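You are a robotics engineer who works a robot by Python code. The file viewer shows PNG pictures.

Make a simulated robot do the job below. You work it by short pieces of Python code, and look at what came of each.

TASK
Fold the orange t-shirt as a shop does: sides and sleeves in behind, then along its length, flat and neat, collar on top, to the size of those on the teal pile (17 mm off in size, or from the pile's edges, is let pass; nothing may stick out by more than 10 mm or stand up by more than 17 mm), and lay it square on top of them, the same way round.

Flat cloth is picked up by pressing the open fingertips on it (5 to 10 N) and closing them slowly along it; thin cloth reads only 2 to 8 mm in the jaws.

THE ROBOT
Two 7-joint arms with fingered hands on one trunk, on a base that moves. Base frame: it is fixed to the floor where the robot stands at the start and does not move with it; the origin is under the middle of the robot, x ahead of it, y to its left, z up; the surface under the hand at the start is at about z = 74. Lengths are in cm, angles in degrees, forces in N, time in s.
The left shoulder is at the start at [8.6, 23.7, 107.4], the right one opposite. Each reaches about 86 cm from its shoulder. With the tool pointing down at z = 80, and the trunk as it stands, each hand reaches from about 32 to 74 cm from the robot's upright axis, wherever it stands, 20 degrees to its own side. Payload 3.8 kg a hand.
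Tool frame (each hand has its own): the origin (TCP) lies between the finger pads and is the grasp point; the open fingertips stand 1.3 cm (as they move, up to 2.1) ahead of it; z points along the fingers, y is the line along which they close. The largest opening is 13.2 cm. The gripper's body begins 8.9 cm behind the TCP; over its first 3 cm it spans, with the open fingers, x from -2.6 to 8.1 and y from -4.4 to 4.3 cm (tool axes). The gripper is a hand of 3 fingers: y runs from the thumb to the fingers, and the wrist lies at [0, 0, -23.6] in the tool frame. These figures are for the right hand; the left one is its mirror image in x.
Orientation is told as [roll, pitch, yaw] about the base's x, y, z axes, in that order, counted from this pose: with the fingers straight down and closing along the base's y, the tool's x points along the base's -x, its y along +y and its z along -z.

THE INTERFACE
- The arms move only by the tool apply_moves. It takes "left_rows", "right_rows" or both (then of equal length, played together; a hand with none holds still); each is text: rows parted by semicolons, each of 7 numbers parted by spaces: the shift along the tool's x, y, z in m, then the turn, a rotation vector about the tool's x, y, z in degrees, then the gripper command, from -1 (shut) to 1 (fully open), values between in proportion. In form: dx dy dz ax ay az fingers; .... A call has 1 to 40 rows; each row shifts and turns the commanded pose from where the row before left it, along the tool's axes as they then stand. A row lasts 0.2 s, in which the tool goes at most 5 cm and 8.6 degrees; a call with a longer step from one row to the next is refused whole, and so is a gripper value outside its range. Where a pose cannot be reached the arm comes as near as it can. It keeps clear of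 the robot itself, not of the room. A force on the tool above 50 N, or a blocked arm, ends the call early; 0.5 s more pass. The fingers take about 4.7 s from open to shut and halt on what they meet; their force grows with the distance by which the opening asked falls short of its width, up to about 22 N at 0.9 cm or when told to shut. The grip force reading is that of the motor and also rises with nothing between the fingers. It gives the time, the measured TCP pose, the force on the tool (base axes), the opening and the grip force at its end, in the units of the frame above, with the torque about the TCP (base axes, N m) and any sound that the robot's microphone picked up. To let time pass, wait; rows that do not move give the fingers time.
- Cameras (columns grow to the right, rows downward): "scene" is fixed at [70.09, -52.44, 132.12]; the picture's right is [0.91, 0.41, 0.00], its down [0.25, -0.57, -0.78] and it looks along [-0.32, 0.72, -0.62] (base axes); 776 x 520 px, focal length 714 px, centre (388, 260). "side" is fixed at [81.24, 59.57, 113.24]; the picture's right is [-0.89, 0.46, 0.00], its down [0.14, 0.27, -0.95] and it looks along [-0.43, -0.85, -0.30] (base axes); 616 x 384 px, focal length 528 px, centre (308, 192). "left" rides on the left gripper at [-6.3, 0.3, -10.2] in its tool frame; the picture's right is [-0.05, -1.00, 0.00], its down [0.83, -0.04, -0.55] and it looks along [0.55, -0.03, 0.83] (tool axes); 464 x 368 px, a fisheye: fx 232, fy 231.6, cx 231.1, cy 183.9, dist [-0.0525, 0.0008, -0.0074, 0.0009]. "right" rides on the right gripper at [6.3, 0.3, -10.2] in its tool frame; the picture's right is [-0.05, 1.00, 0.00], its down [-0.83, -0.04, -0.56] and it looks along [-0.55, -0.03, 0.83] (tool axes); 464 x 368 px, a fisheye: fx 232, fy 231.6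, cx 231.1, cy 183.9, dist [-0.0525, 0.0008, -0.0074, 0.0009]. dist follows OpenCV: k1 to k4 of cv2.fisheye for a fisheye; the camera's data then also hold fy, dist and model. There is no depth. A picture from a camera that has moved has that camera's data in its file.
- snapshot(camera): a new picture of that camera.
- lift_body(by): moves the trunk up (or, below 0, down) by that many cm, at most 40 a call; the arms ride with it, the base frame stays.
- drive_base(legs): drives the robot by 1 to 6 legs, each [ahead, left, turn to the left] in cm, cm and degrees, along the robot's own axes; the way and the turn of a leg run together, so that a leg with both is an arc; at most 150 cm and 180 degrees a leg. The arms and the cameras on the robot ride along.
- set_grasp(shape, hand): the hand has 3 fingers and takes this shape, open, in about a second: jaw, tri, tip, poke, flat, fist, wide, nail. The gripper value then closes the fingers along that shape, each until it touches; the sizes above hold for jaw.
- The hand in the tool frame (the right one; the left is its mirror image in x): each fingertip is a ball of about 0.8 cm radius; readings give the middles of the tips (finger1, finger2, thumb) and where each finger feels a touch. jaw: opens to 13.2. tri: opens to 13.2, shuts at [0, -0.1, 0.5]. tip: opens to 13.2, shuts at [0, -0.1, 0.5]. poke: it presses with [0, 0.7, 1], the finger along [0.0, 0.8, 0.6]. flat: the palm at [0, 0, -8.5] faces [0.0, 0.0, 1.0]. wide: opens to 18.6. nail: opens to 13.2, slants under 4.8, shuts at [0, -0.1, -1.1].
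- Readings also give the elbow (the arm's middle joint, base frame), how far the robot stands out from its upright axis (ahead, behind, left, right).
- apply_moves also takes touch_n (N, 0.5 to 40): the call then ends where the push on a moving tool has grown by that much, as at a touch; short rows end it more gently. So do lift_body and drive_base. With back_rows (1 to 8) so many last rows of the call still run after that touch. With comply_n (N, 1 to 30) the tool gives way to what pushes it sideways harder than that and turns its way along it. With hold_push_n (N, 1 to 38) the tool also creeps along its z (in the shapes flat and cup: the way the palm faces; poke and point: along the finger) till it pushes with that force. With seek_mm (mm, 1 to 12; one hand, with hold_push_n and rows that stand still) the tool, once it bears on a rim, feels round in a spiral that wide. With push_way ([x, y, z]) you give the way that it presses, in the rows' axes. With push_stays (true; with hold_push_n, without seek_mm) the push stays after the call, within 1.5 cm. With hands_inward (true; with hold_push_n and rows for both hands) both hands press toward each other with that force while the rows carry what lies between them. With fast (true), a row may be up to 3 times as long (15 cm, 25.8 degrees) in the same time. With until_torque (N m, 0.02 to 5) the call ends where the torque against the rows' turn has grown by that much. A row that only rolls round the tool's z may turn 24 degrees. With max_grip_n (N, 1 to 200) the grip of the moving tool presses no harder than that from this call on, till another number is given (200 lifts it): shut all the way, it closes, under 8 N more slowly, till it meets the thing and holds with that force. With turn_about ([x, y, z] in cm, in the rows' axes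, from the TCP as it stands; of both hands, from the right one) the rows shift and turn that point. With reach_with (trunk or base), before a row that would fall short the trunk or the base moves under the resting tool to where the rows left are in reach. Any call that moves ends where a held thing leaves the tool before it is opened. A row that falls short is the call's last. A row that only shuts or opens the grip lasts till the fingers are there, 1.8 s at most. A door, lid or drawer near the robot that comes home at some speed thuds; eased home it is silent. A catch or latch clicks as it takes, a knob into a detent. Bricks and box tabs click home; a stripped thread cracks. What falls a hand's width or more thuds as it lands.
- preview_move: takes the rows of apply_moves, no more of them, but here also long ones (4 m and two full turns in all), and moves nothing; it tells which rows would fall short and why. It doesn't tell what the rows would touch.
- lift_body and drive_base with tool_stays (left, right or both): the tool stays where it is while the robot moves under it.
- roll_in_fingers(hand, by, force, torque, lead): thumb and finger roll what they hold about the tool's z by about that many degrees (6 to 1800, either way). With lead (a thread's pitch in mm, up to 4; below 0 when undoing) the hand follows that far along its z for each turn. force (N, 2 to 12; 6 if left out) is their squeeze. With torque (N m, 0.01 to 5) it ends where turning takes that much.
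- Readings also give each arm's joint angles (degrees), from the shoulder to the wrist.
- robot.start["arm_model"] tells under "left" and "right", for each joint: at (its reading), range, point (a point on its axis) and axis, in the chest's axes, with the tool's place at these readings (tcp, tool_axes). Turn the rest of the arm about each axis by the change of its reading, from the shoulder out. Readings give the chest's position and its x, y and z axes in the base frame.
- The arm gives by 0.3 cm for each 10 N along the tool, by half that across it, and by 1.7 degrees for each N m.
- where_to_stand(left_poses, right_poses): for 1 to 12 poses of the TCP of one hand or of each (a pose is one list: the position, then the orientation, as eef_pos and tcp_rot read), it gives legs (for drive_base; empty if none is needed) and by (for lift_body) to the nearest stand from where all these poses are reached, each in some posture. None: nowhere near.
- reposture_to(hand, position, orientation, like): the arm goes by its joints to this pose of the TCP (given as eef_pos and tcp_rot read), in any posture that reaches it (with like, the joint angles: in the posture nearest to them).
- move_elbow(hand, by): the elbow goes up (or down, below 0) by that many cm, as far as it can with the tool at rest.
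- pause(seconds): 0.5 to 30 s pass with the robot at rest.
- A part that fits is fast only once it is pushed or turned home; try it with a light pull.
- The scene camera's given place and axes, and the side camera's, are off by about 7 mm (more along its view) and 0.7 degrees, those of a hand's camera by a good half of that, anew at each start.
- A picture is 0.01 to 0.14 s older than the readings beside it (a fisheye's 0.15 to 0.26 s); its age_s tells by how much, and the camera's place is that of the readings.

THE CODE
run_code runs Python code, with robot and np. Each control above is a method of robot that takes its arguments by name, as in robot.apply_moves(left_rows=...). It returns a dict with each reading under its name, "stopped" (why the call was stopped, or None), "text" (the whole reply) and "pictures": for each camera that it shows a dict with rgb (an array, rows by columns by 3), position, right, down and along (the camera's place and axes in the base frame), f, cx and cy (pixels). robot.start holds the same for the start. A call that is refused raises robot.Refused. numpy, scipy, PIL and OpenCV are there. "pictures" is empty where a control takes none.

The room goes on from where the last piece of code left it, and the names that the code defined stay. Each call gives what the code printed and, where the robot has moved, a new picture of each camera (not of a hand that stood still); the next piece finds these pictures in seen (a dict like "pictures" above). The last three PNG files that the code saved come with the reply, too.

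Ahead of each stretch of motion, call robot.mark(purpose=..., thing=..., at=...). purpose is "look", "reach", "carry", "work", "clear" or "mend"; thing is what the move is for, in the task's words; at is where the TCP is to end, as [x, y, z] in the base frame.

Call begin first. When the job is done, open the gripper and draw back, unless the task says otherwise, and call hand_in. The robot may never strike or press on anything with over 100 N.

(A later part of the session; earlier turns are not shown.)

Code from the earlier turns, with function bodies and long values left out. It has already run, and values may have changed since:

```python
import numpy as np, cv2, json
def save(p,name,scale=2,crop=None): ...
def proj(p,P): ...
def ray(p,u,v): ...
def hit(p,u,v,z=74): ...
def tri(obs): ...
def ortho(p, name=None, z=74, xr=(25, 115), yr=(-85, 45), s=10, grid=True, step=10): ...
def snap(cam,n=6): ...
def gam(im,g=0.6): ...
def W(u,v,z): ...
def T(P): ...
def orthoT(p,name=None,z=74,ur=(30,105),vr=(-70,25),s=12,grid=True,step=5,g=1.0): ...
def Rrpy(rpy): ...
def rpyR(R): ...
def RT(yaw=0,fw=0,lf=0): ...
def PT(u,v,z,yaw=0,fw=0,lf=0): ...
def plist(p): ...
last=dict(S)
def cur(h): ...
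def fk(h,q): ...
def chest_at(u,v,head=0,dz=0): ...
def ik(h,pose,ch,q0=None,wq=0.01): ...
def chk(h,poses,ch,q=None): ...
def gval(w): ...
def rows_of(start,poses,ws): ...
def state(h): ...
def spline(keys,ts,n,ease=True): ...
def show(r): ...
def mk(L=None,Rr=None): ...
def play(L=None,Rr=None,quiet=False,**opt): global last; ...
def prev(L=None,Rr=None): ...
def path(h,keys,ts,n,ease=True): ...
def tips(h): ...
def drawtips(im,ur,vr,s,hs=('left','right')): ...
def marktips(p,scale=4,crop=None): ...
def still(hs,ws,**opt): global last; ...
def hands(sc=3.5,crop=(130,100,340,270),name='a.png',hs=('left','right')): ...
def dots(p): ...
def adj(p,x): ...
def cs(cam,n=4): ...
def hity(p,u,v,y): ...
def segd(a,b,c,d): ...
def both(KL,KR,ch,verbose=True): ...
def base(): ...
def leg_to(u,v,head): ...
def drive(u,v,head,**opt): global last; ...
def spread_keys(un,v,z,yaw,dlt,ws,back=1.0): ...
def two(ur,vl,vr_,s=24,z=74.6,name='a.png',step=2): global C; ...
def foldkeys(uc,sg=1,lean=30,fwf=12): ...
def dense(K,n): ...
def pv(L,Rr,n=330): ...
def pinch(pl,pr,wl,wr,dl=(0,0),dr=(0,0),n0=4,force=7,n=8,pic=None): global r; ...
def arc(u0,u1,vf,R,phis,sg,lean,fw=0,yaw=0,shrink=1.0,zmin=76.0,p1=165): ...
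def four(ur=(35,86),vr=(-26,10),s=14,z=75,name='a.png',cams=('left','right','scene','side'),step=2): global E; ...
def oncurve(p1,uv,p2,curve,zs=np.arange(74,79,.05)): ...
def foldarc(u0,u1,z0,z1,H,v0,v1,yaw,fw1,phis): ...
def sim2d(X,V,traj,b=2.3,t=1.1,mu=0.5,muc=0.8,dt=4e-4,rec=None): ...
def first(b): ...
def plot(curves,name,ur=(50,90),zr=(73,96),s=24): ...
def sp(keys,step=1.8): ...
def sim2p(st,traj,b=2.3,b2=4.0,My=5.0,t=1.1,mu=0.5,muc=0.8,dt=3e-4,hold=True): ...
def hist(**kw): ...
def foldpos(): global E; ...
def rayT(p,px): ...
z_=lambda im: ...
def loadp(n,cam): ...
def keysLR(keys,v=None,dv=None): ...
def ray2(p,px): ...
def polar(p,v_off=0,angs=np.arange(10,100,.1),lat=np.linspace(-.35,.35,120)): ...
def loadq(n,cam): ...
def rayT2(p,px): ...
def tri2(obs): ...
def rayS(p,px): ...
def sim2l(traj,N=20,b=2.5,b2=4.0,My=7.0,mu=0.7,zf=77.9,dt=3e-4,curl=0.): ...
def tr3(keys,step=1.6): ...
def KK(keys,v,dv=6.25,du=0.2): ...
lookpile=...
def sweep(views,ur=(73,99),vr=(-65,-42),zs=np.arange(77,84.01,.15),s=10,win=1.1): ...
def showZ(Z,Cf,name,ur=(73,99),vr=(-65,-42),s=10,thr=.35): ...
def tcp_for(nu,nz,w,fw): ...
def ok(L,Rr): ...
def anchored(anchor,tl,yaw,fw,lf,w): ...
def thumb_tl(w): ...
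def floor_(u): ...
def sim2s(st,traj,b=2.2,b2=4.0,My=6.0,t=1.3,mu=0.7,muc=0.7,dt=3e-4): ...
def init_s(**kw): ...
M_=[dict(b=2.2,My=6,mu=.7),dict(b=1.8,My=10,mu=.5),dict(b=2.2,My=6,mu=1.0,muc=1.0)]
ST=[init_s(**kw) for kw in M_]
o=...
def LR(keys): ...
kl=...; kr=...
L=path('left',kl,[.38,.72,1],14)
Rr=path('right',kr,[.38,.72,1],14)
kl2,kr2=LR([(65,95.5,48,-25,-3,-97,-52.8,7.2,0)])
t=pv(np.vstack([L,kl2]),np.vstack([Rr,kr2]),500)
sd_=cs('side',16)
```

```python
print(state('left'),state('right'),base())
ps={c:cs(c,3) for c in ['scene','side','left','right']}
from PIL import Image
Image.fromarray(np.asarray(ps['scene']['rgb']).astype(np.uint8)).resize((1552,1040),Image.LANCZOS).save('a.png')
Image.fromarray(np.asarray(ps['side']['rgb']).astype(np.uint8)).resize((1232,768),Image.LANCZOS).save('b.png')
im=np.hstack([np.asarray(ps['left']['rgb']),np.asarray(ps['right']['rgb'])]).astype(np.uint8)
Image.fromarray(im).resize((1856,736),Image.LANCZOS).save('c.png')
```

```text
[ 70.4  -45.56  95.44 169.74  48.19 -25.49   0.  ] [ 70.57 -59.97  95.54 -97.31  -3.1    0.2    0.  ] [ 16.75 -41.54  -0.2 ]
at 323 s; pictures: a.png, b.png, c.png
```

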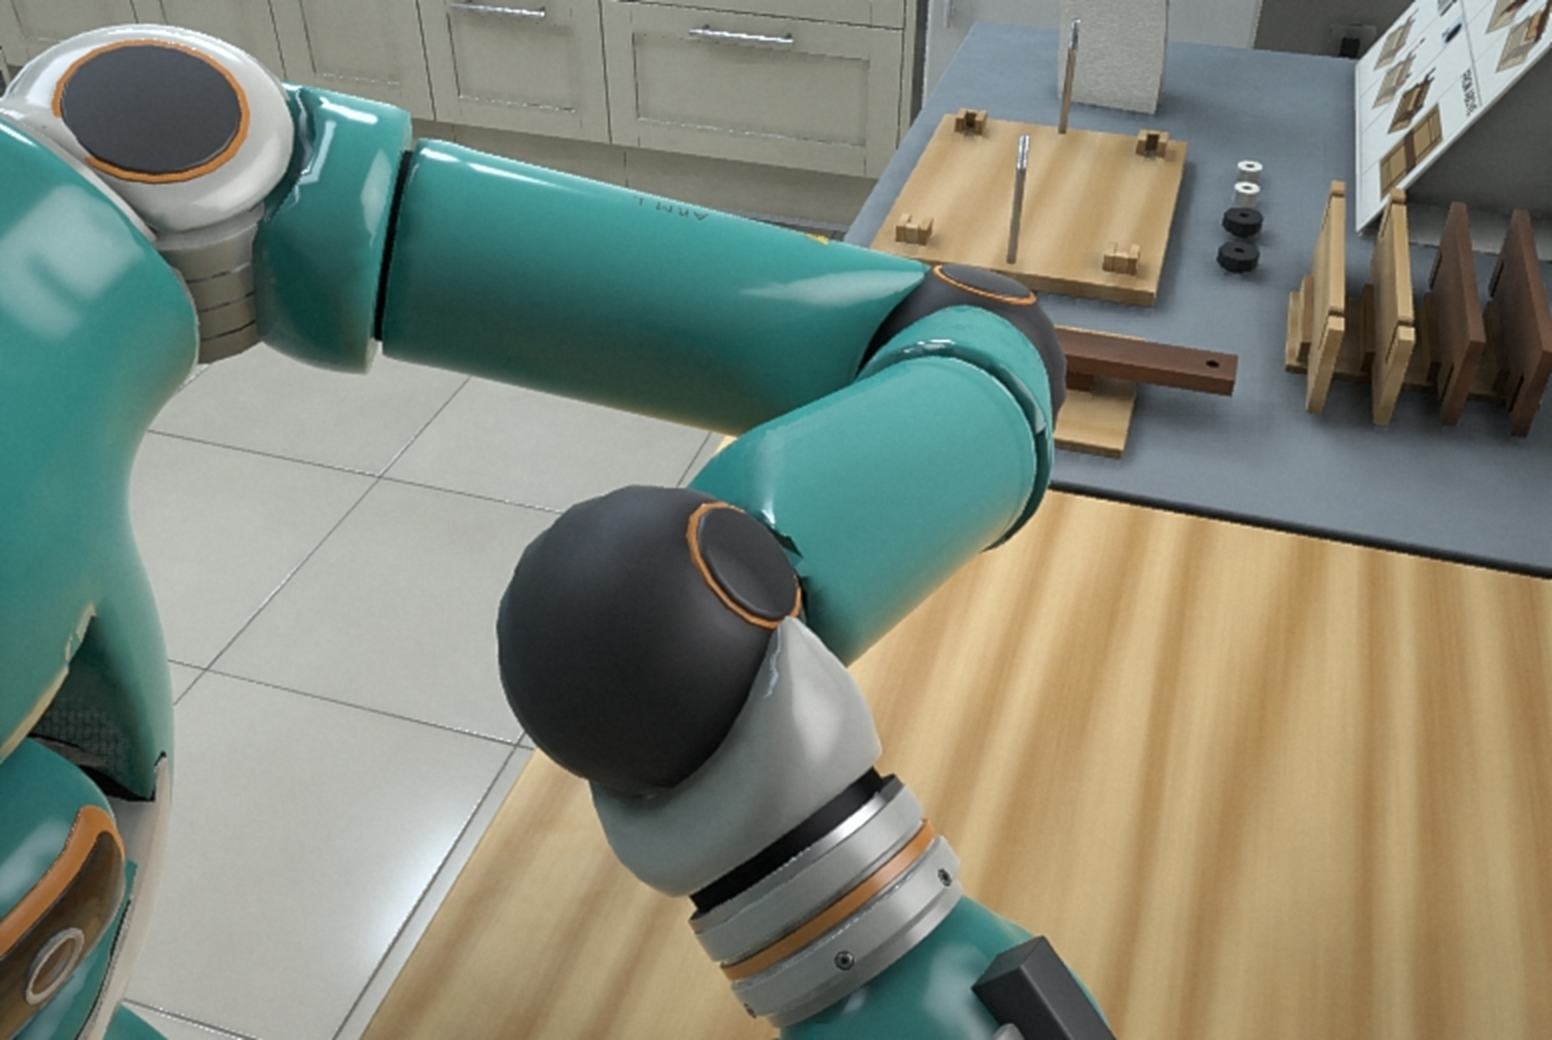

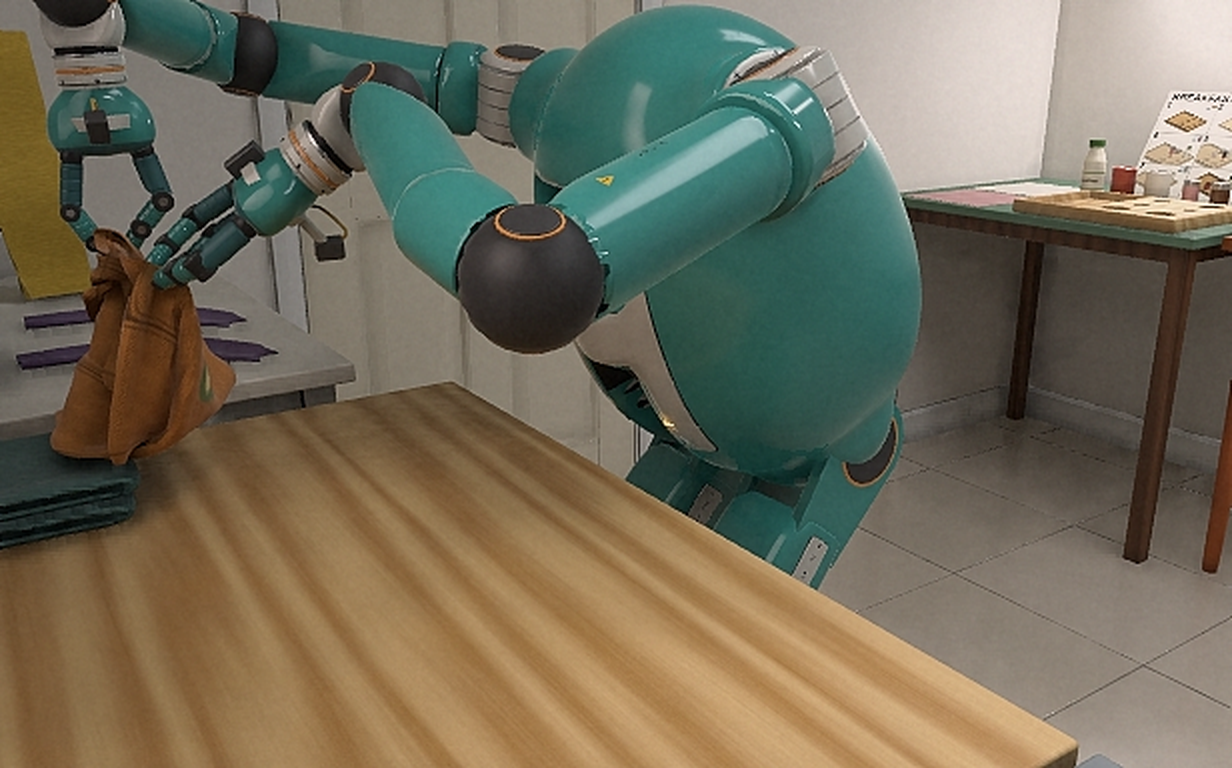

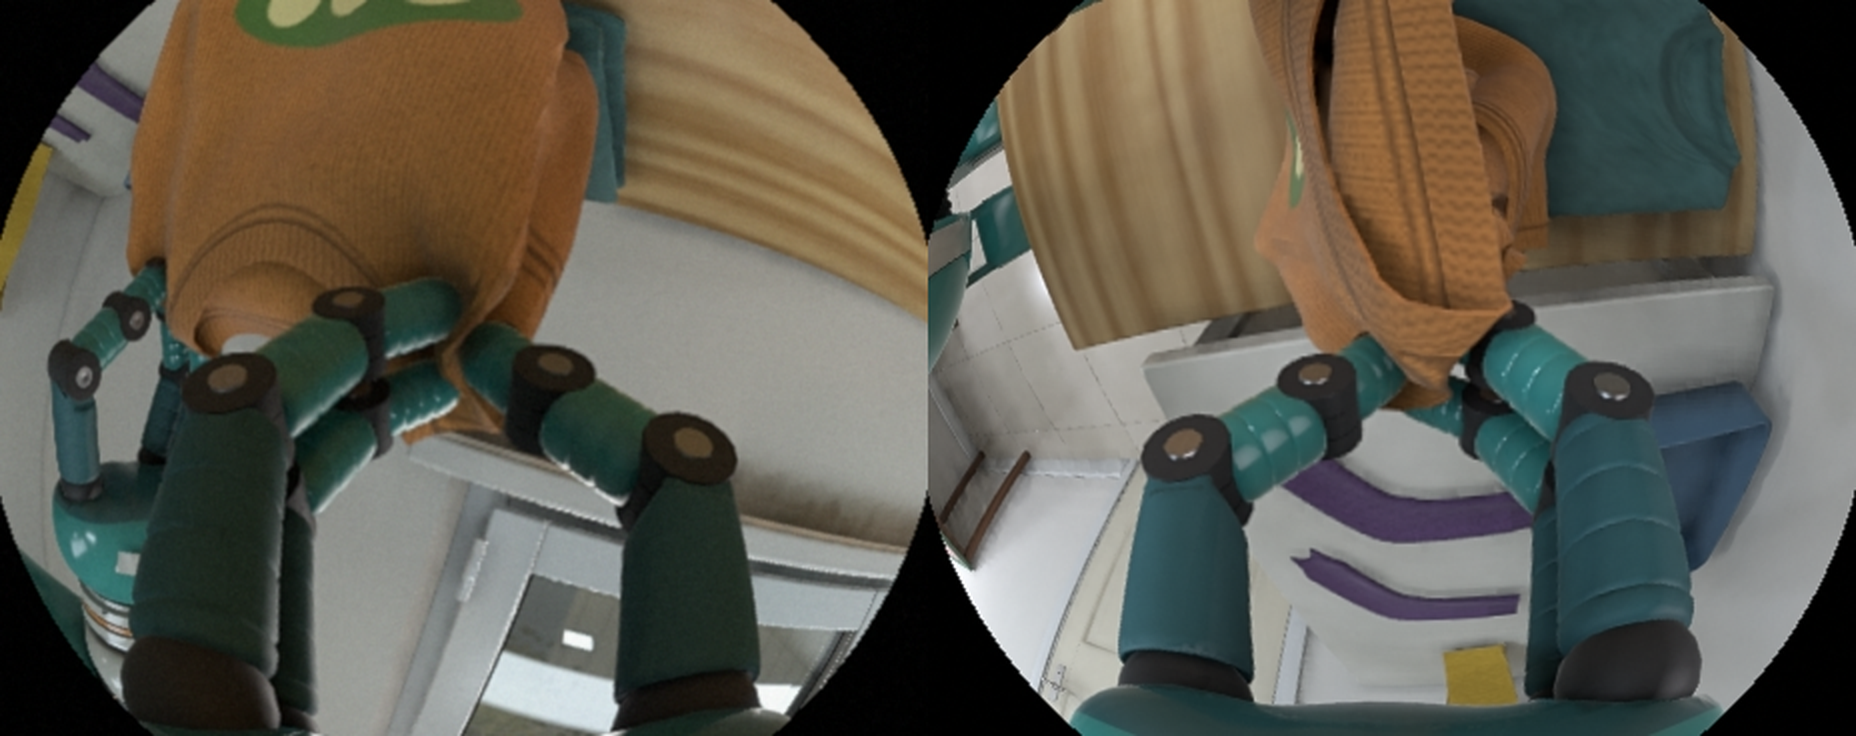

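```python
def enh(p,crop,sc,g=0.75):
    a=np.asarray(p['rgb']).astype(float)
    x0,y0,x1,y1=crop
    a=a[y0:y1,x0:x1]
    a=255*(a/255)**g
    return Image.fromarray(a.clip(0,255).astype(np.uint8)).resize((int((x1-x0)*sc),int((y1-y0)*sc)),Image.LANCZOS)
ps={c:cs(c,8) for c in ['side','left','right']}
enh(ps['side'],(0,90,160,280),6).save('a.png')
enh(ps['right'],(130,0,380,230),5).save('b.png')
enh(ps['left'],(40,0,330,240),4.5).save('c.png')
print(robot.start['arm_model']['left'][0] if isinstance(robot.start['arm_model']['left'],list) else list(robot.start['arm_model']['left'].keys()))
print({k:(v if k not in('pictures','text') else '') for k,v in last.items()})
```

```text
['at', 'range', 'point', 'axis', 'slides', 'tcp', 'tool_axes']
{'stopped': None, 'text': '', 'clock': 319.9, 'left_eef_pos': [75.04, -37.43, 95.44], 'left_tcp_rot': [23.0, 50.9, -172.8], 'left_force': [-0.3, -0.2, -0.4], 'left_torque': [0.01, -0.04, 0.04], 'left_gripper_width': 0.36, 'left_grip_force': 9.5, 'left_shape': 'jaw', 'left_fingertips': [[-1.23, 0.87, 0.51], [1.21, 0.81, 0.41], [0.02, -0.75, 0.25]], 'left_joint angles': [92.4, 40.6, -52.1, 124.7, -146.8, 87.3, 171.4], 'left_elbow': [55.78, -2.09, 99.6], 'right_eef_pos': [76.81, -51.73, 95.54], 'right_tcp_rot': [-3.1, -0.2, -90.9], 'right_force': [-0.2, 0.0, -1.4], 'right_torque': [0.03, -0.05, -0.01], 'right_gripper_width': 0.54, 'right_grip_force': 21.7, 'right_shape': 'jaw', 'right_fingertips': [[1.22, 0.76, 0.38], [-1.16, 0.85, 0.42], [0.04, -0.42, 0.02]], 'right_joint angles': [112.3, 62.8, -64.2, 90.0, 100.1, -102.8, 61.6], 'right_elbow': [61.01, -75.49, 113.01], "left joints allow a turn about the tool's z of": [360.0, -30.0], "right joints allow a turn about the tool's z of": [110.0, -230.0], 'trunk travel left (down, up)': [-37.8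, 10.4], 'robot x, y, heading': [21.28, -39.41, 6.2], 'stands out': [61.0, 28.0, 40.0, 48.0], 'chest position': [25.08, -38.49, 107.67], 'chest axes': [[0.8896, 0.0962, -0.4465], [-0.1075, 0.9942, 0.0], [0.4439, 0.048, 0.8948]], 'stops so far': 2, 'pictures': ''}
at 323 s; pictures: a.png, b.png, c.png
```

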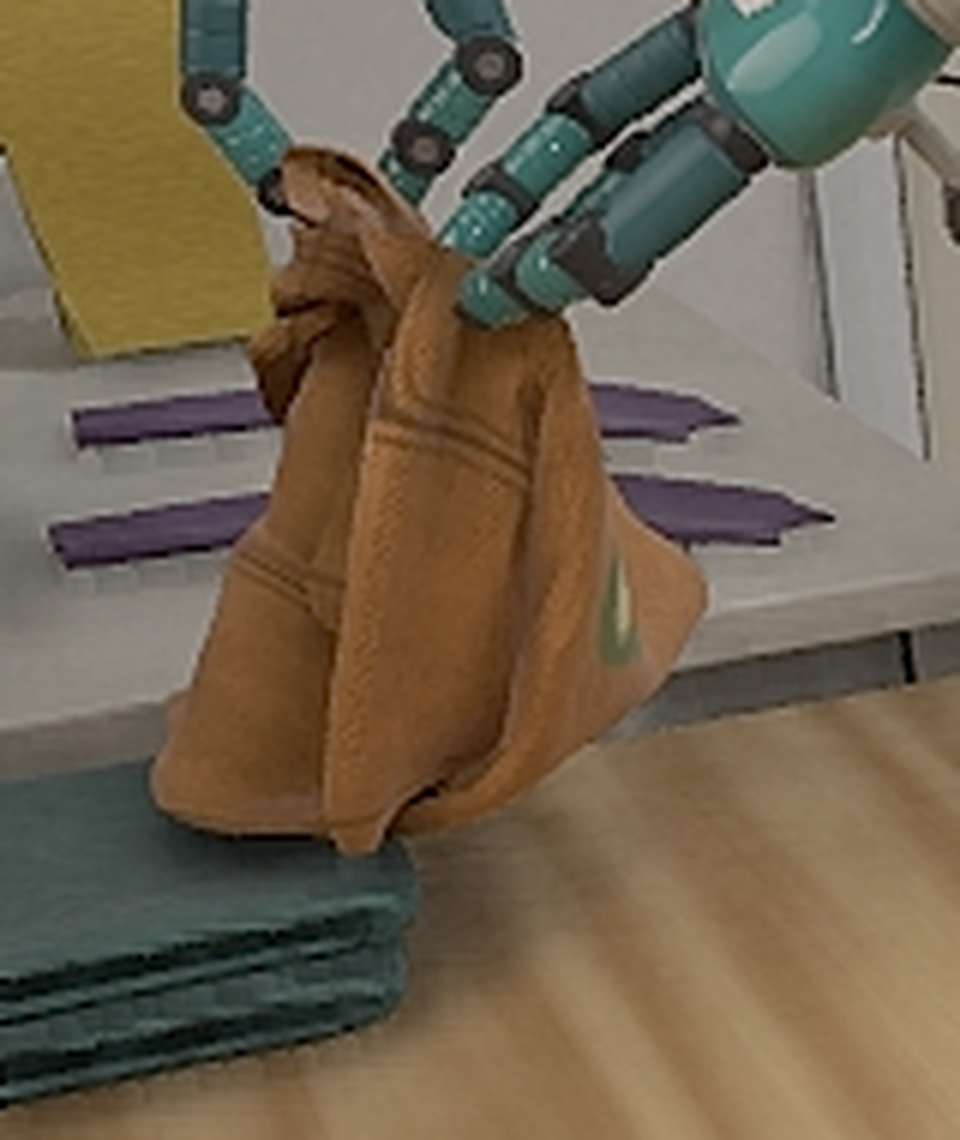

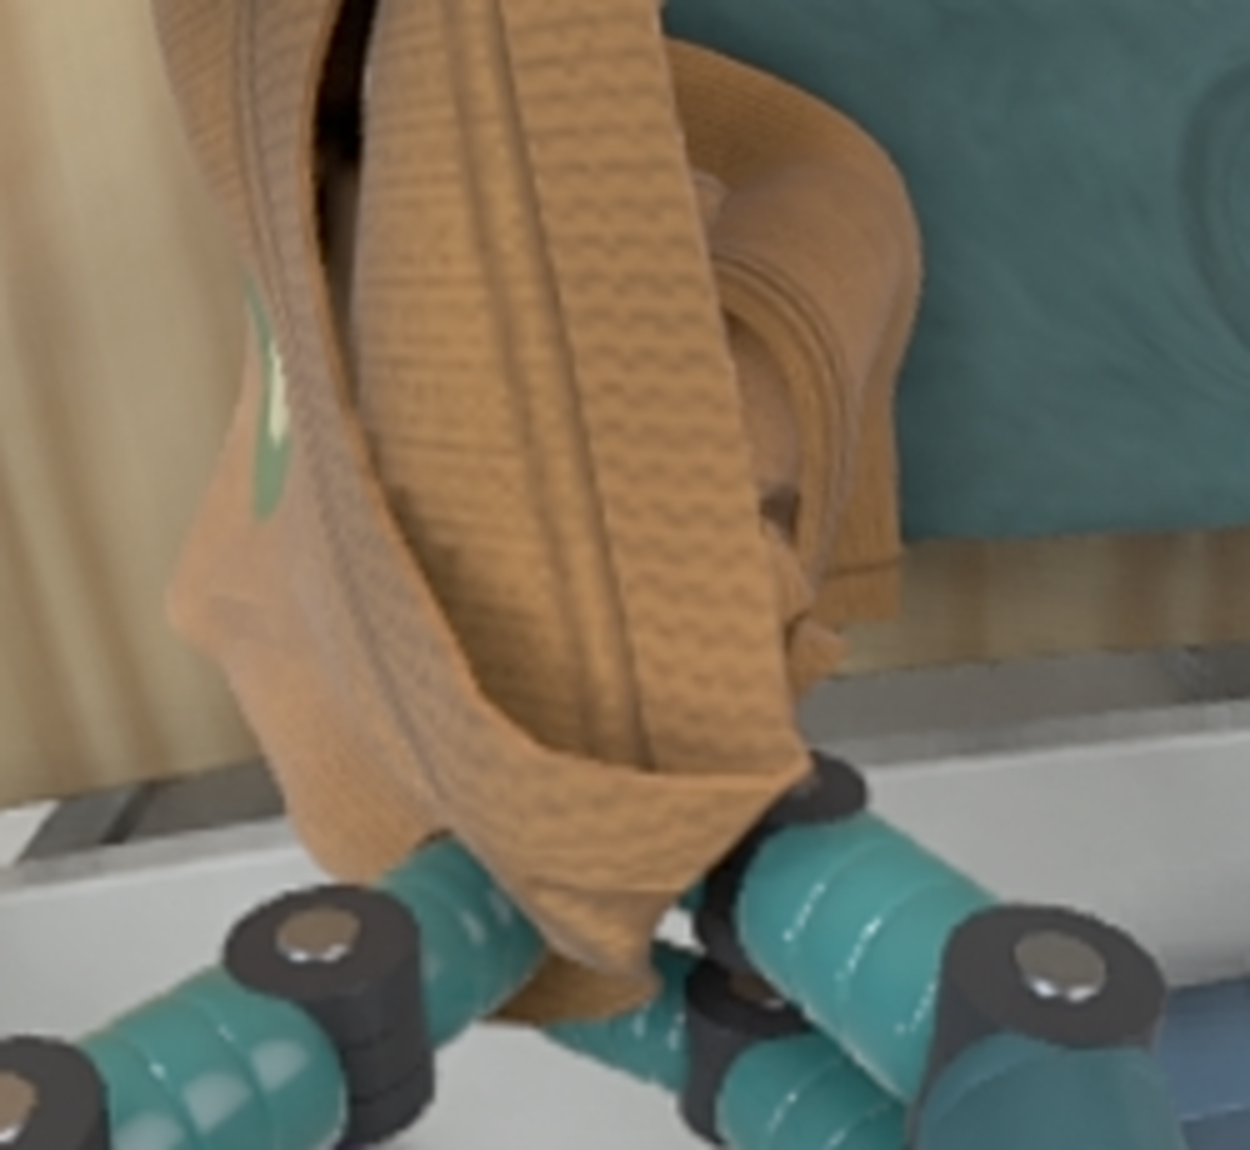

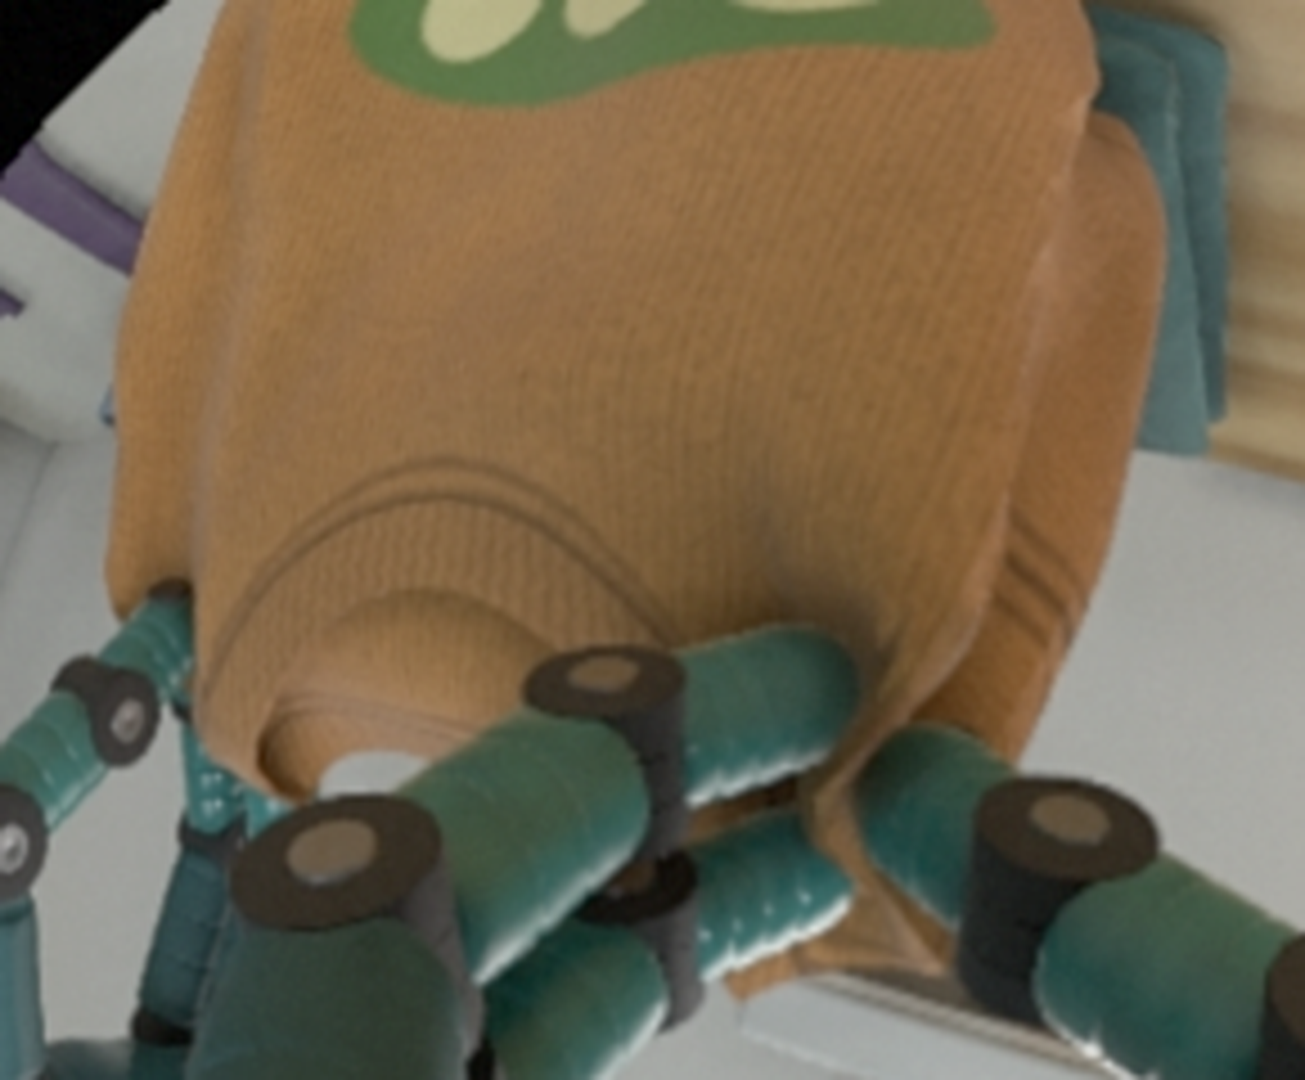

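```python
def shifted(keys,off):
    return [[k[0]-off[0],k[1]-off[1]]+list(k[2:]) for k in keys]
b0=base()
for bu in (5,1,-3):
    off=(bu-b0[0],-8-b0[1])
    KL=[[63,-2.5,95,165,45,-18,0],[66,-0.8,91.5,160,42,-12,0],[62.5,-0.8,88,160,42,-10,0],[56,-0.8,84.5,160,42,-10,0],[50,-0.8,81,160,42,-10,0],[45.5,-0.8,78.5,160,42,-10,0]]
    KR=[[63,-16.9,95,-95,8,0,0],[66,-15.2,91.5,-92,18,0,0],[62.5,-15.2,88,-90,26,0,0],[56,-15.2,84.5,-90,33,0,0],[50,-15.2,81,-90,38,0,0],[45.5,-15.2,78.5,-90,40,0,0]]
    ts=[1.2,2.0,2.8,3.6,4.4,5.2]
    L=path('left',shifted(KL,off),ts,26);Rr=path('right',shifted(KR,off),ts,26)
    print(bu,pv(L,Rr))
```

```text
left hand would fall short: row 24, 25 (row 24: joint 4, 5 at its end (1 is at the shoulder); short by 0.5 cm and 0.0 degrees; another posture of the arm reaches the last pose; with reach_with the robot looks for a place from which the rows are in reach)
5 left hand would fall short: row 24, 25 (row 24: joint 4, 5 at its end (1 is at the shoulder); short by 0.5 cm and 0.0 degrees; another posture of the arm reaches the last pose; with reach_with the robot looks for a place from which the rows are in reach)
   every row is in reach
1 every row is in reach
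   every row is in reach
-3 every row is in reach
at 323 s; pictures: scene, side
```

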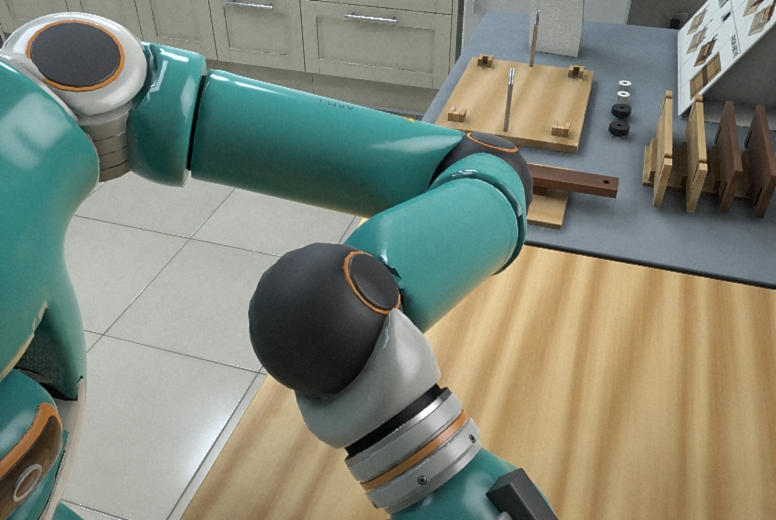

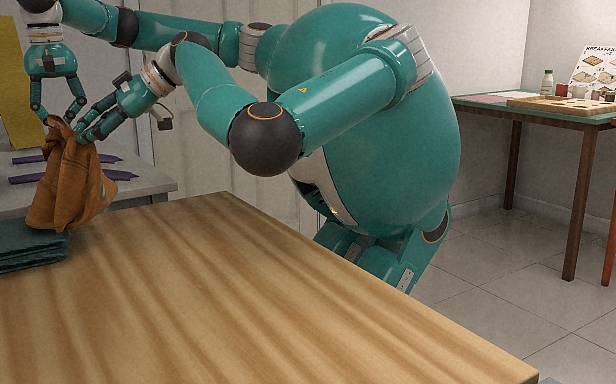

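```python
robot.mark(purpose='mend',thing='orange t-shirt',at=[float(x) for x in W(45.5,-8,78.5)])
r=drive(2,-8,0)
print(state('left'),state('right'))
ps={c:cs(c,6) for c in ['scene','side','left','right']}
enh(ps['scene'],(200,150,620,520),3).save('a.png')
enh(ps['side'],(120,80,420,330),4).save('b.png')
```

```text
leg [-14.8  33.5   0.2]
t 326.4 stopped None
  left [ 55.5 -12.1  95.4 170.1  48.3 -25.1] w 0.36 gf 9.4 F [-0.3, 0.0, 0.1] q [92, 41, -52, 125, -147, 87, 171]
  right [ 55.7 -26.5  95.5 -97.   -3.1   0.3] w 0.54 gf 22.3 F [-0.3, -0.4, -1.3] q [112, 63, -64, 90, 100, -103, 62]
   > stops so far: 2
  base [ 1.65 -8.02  0.  ] chest [  5.7   -7.95 107.68]
[ 55.54 -12.13  95.37 170.09  48.34 -25.12   0.  ] [ 55.72 -26.51  95.47 -97.    -3.09   0.28   0.  ]
at 327 s; pictures: scene, right, left, side, a.png, b.png
```

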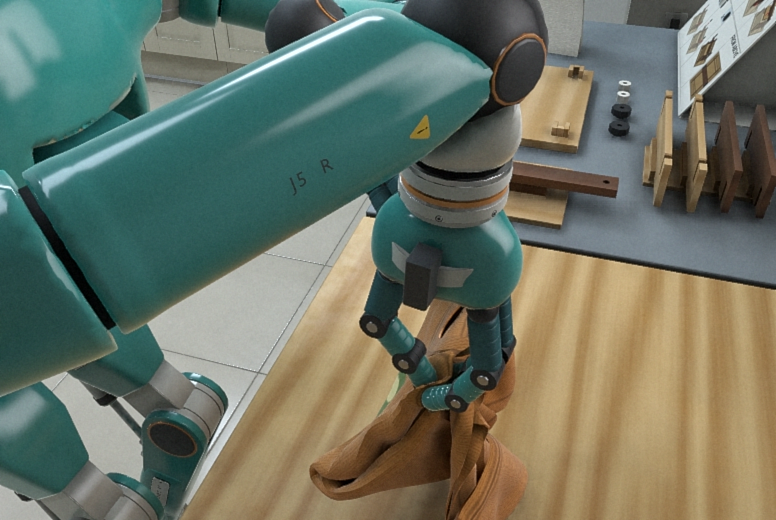

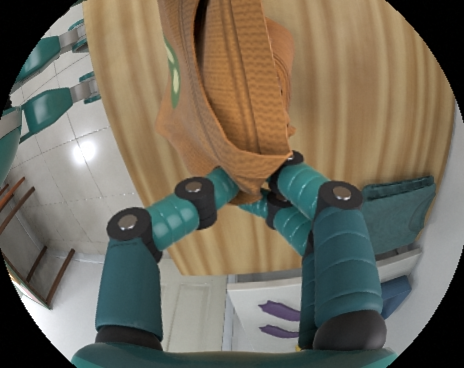

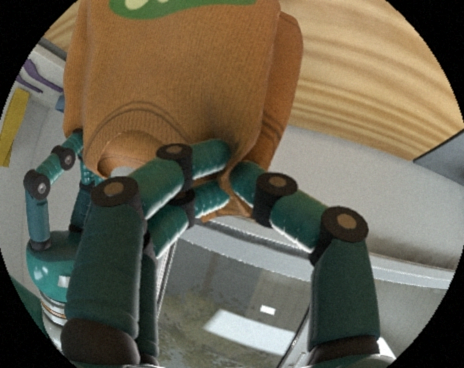

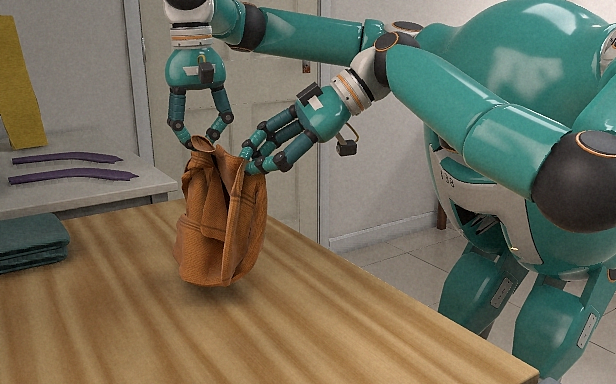

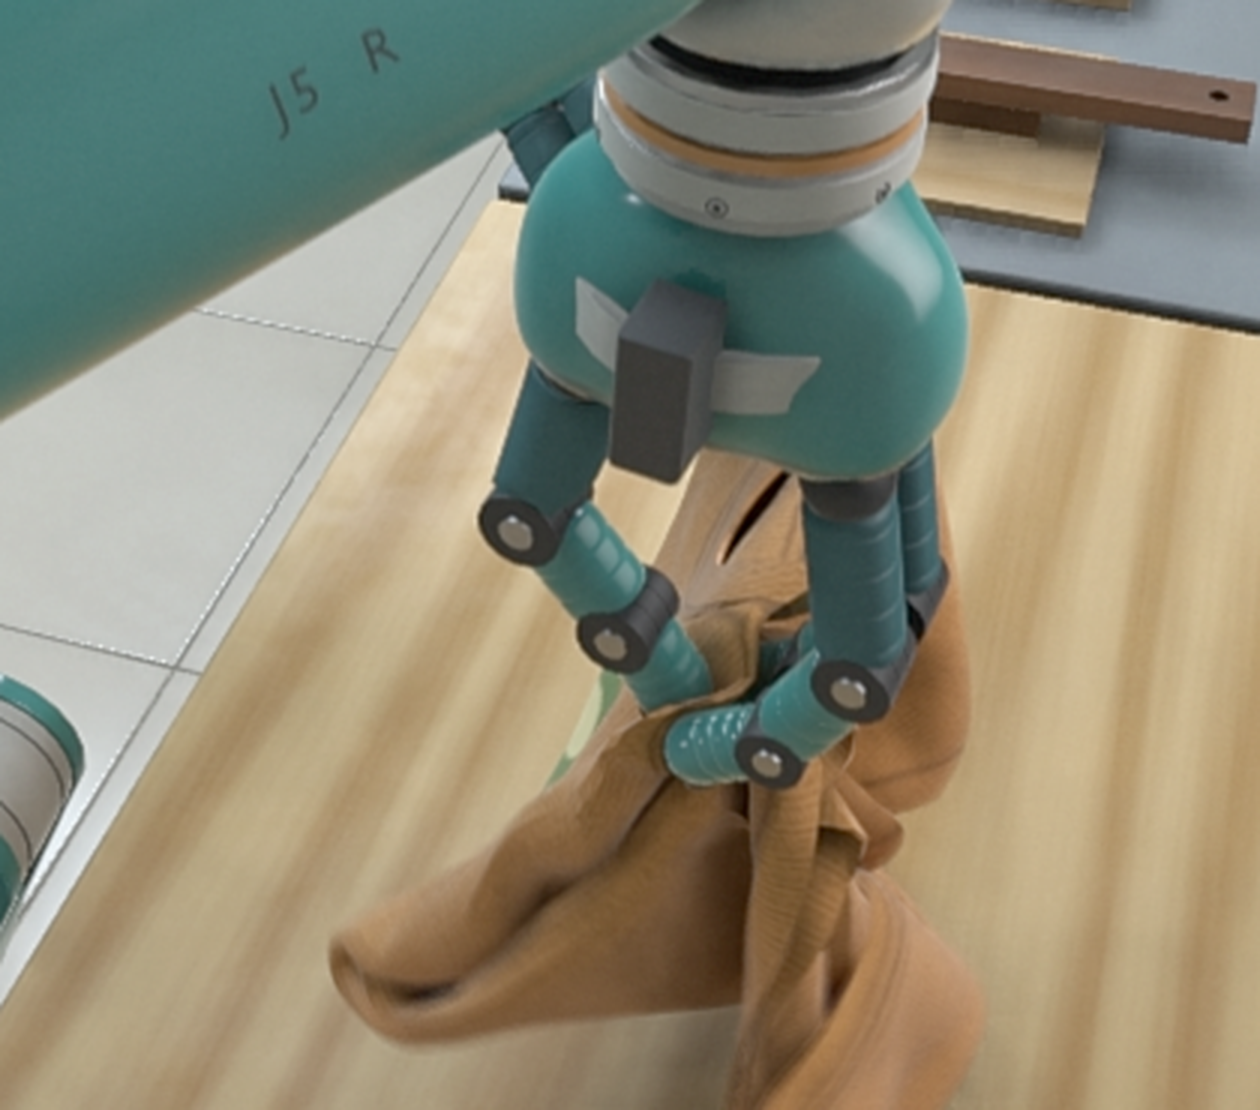

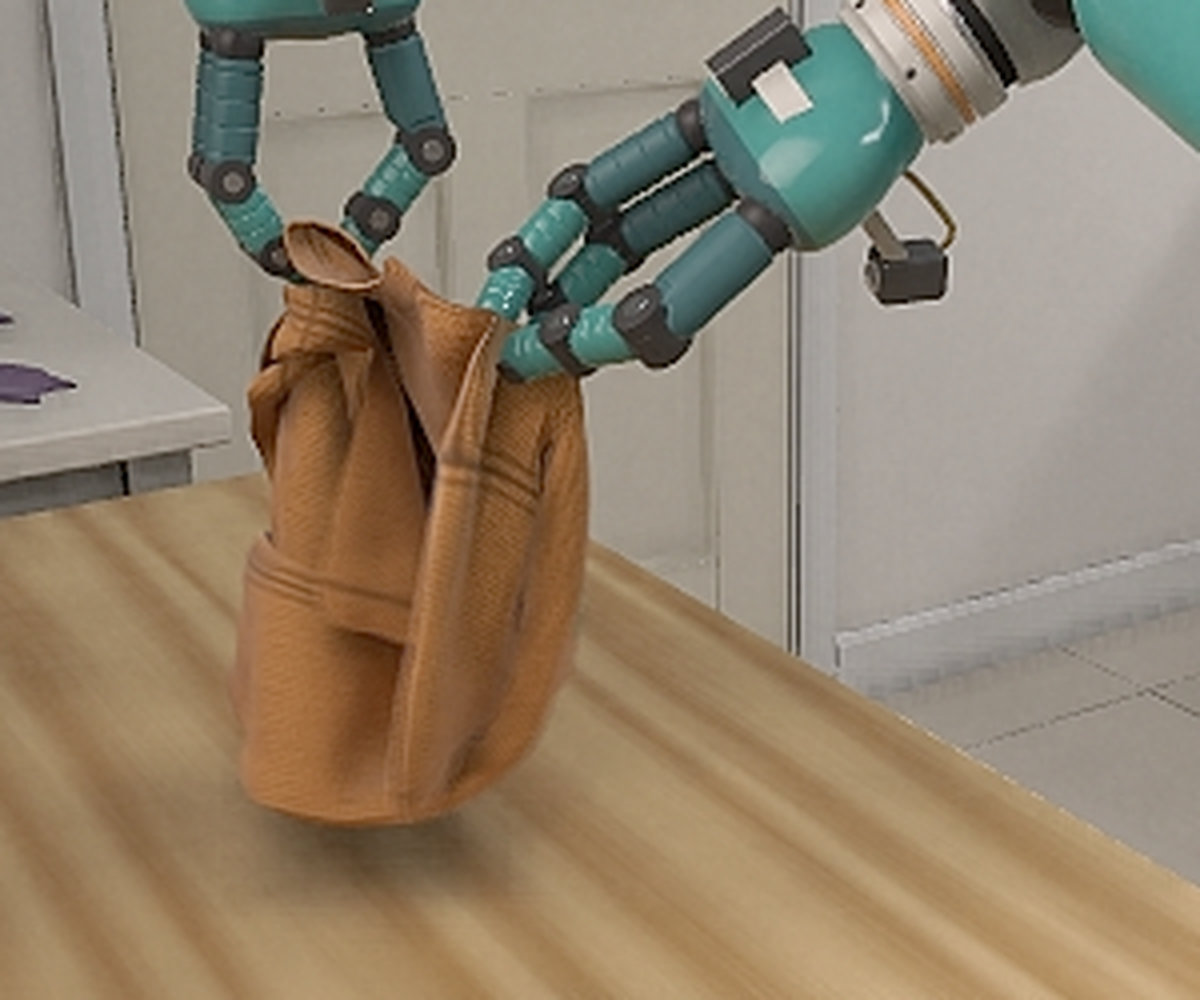

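```python
KL=[[64,-4,95.5,166,45,-18,0],[71,-0.8,92,160,42,-12,0],[67,-0.8,87.5,160,42,-10,0],[59,-0.8,83.5,160,42,-10,0],[51,-0.8,80.5,160,42,-10,0],[45.0,-0.8,78.8,160,42,-10,0]]
KR=[[64,-18.4,95.5,-95,8,0,0],[71,-15.2,92,-92,20,0,0],[67,-15.2,87.5,-90,26,0,0],[59,-15.2,83.5,-90,33,0,0],[51,-15.2,80.5,-90,38,0,0],[45.0,-15.2,78.8,-90,40,0,0]]
ts=[1.0,2.0,2.9,3.9,4.8,5.8]
L=path('left',KL,ts,29);Rr=path('right',KR,ts,29)
if ok(L,Rr):
    robot.mark(purpose='mend',thing='orange t-shirt',at=[float(x) for x in W(45,-8,78.8)])
    r=play(L,Rr)
    ps={c:cs(c,6) for c in ['scene','side','left','right']}
    enh(ps['scene'],(200,200,620,520),3).save('a.png')
    enh(ps['side'],(180,140,480,380),4).save('b.png')
else: print(pv(L,Rr))
```

```text
t 335.6 stopped None
  left [ 45.   -0.8  78.8 160.1  41.9 -10. ] w 0.33 gf 9.4 F [-0.2, -0.1, 0.0] q [70, 48, -65, 142, -164, 98, 164]
  right [ 45.  -15.2  78.8 -90.   39.7  -0.3] w 0.54 gf 22.3 F [0.1, 0.6, -0.5] q [96, 46, -86, 138, 32, -101, 113]
   > stops so far: 2
at 336 s; pictures: scene, right, left, side, a.png, b.png
```

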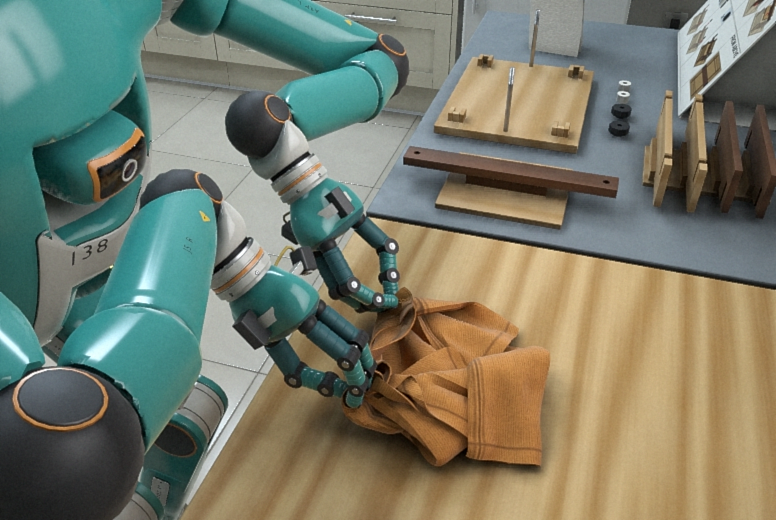

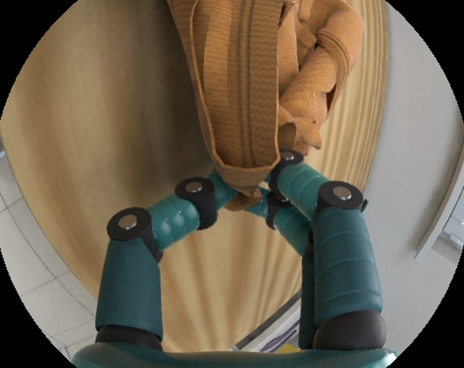

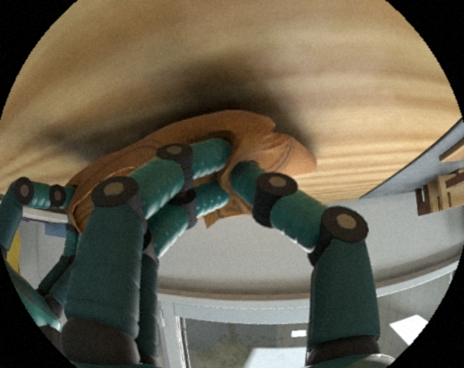

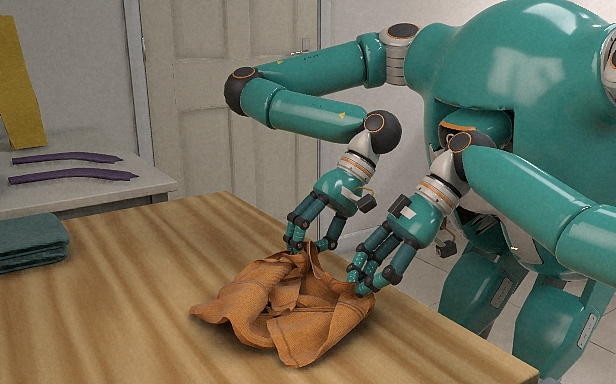

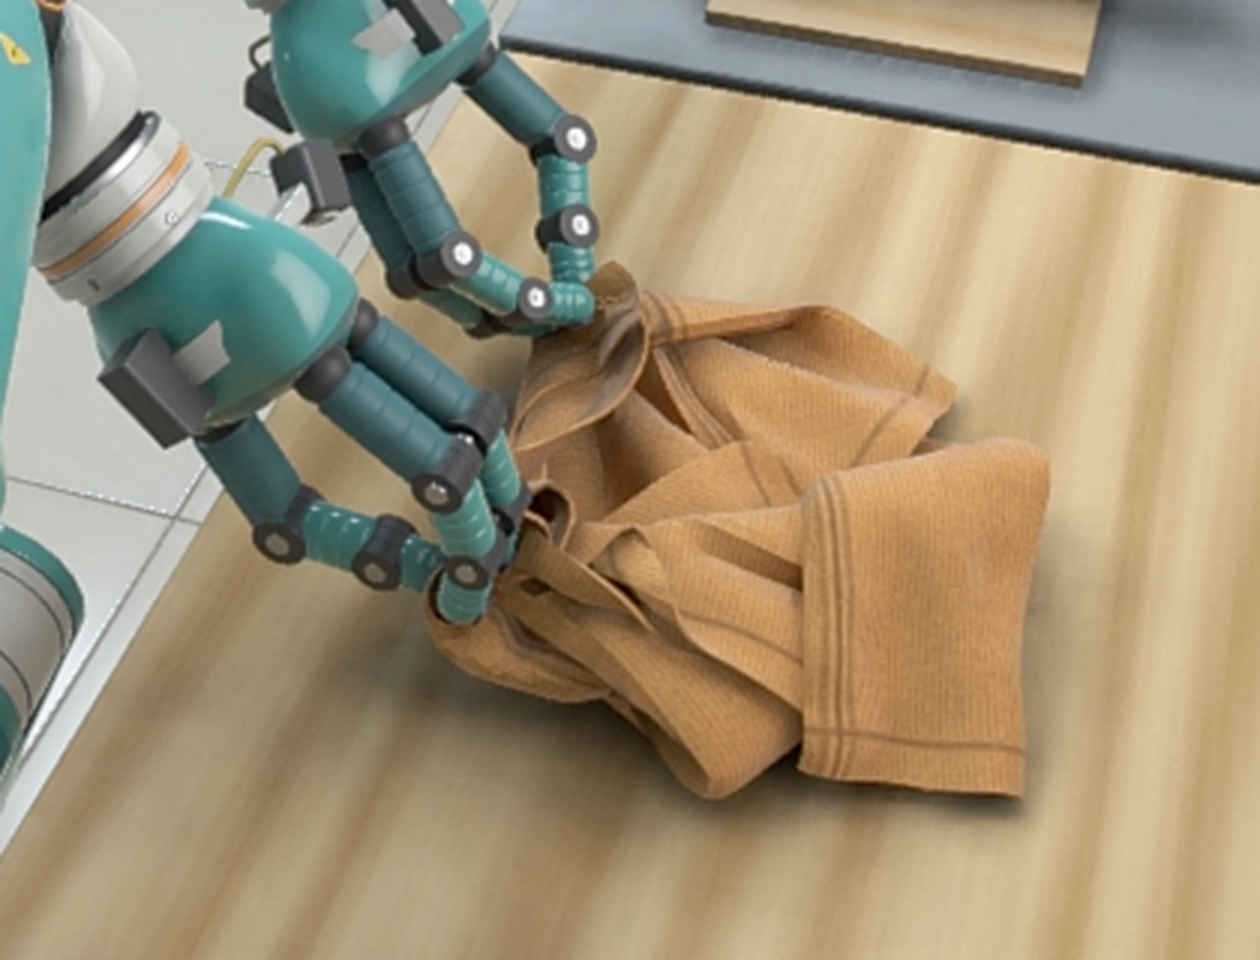

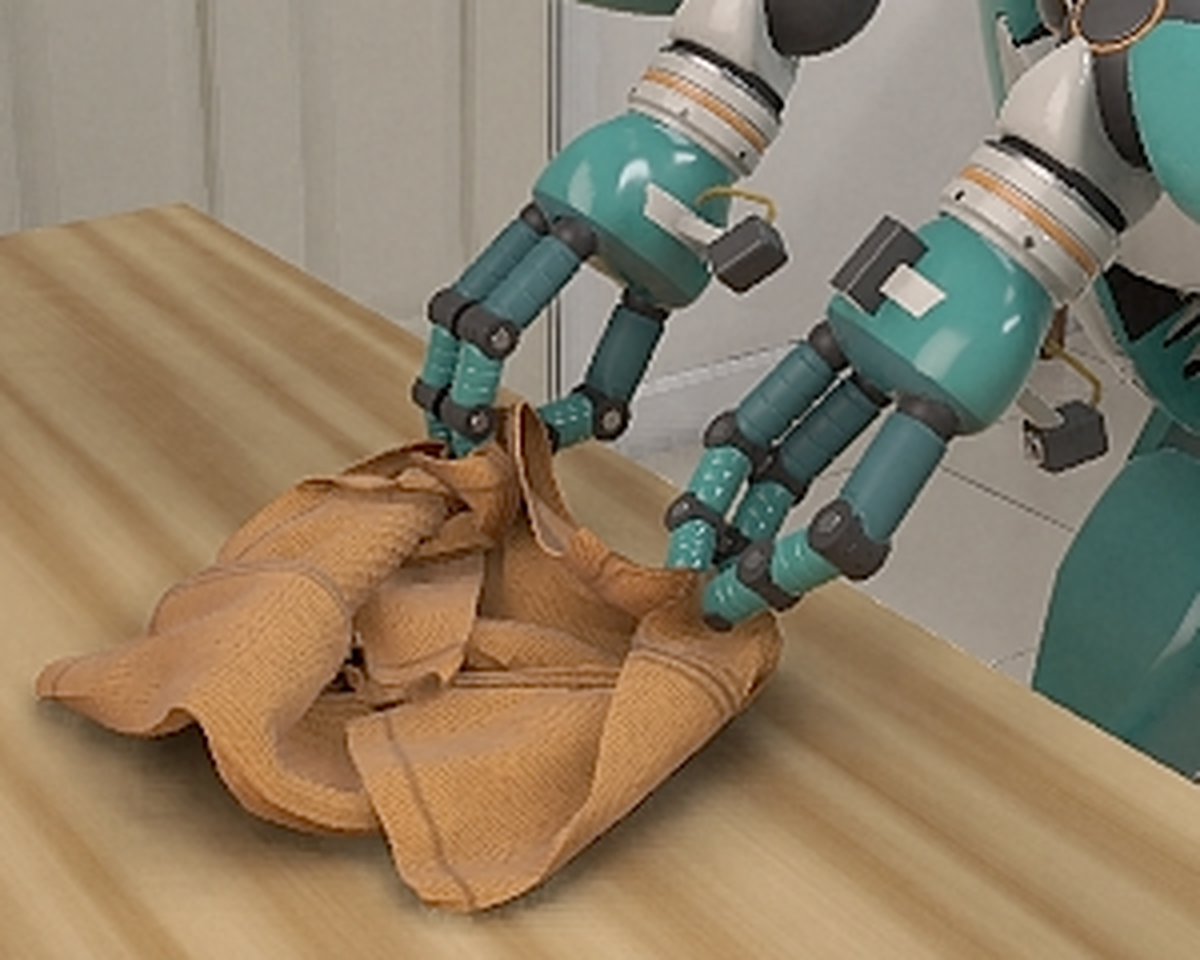

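```python
robot.mark(purpose='clear',thing='orange t-shirt',at=[float(x) for x in W(48,-8,92)])
still(['left','right'],[3.7])
KL=[[44.2,-0.4,81.5,160,38,-10,3.7],[46,0,87,145,25,-8,3.7],[52,-1,93,120,10,-5,3.7]]
KR=[[43.8,-15.2,81.5,-90,36,0,3.7],[44,-16,87,-90,22,0,3.7],[46,-17,93,-90,8,0,3.7]]
ts=[0.7,1.5,2.6]
L=path('left',KL,ts,13);Rr=path('right',KR,ts,13)
if ok(L,Rr):
    r=play(L,Rr)
    ps={c:cs(c,6) for c in ['scene','side','left','right']}
    enh(ps['scene'],(300,250,600,520),4).save('a.png')
    four(ur=(36,76),vr=(-24,12),s=15,z=76,name='b.png',cams=('left','right','scene'))
else: print(pv(L,Rr))
```

```text
t 336.7 stopped None
  left [ 45.   -0.8  78.8 160.1  41.9 -10. ] w 3.6 gf 0.1 F [-0.4, -0.2, -0.1] q [70, 48, -65, 142, -164, 98, 164]
  right [ 45.  -15.2  78.8 -90.1  40.2  -0.2] w 3.69 gf 0.2 F [0.0, 0.5, -0.4] q [96, 46, -87, 138, 31, -102, 113]
   > stops so far: 2
t 339.7 stopped None
  left [ 51.9  -1.   93.  119.9  10.   -5.1] w 3.66 gf 0.0 F [-0.2, -0.4, 0.3] q [102, 50, -50, 108, -98, 102, 108]
  right [ 46.  -17.   93.  -90.1   8.   -0. ] w 3.69 gf 0.1 F [-0.3, -0.1, -0.8] q [110, 57, -61, 120, 92, -98, 87]
   > stops so far: 2
at 340 s; pictures: scene, right, left, side, a.png, b.png
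```

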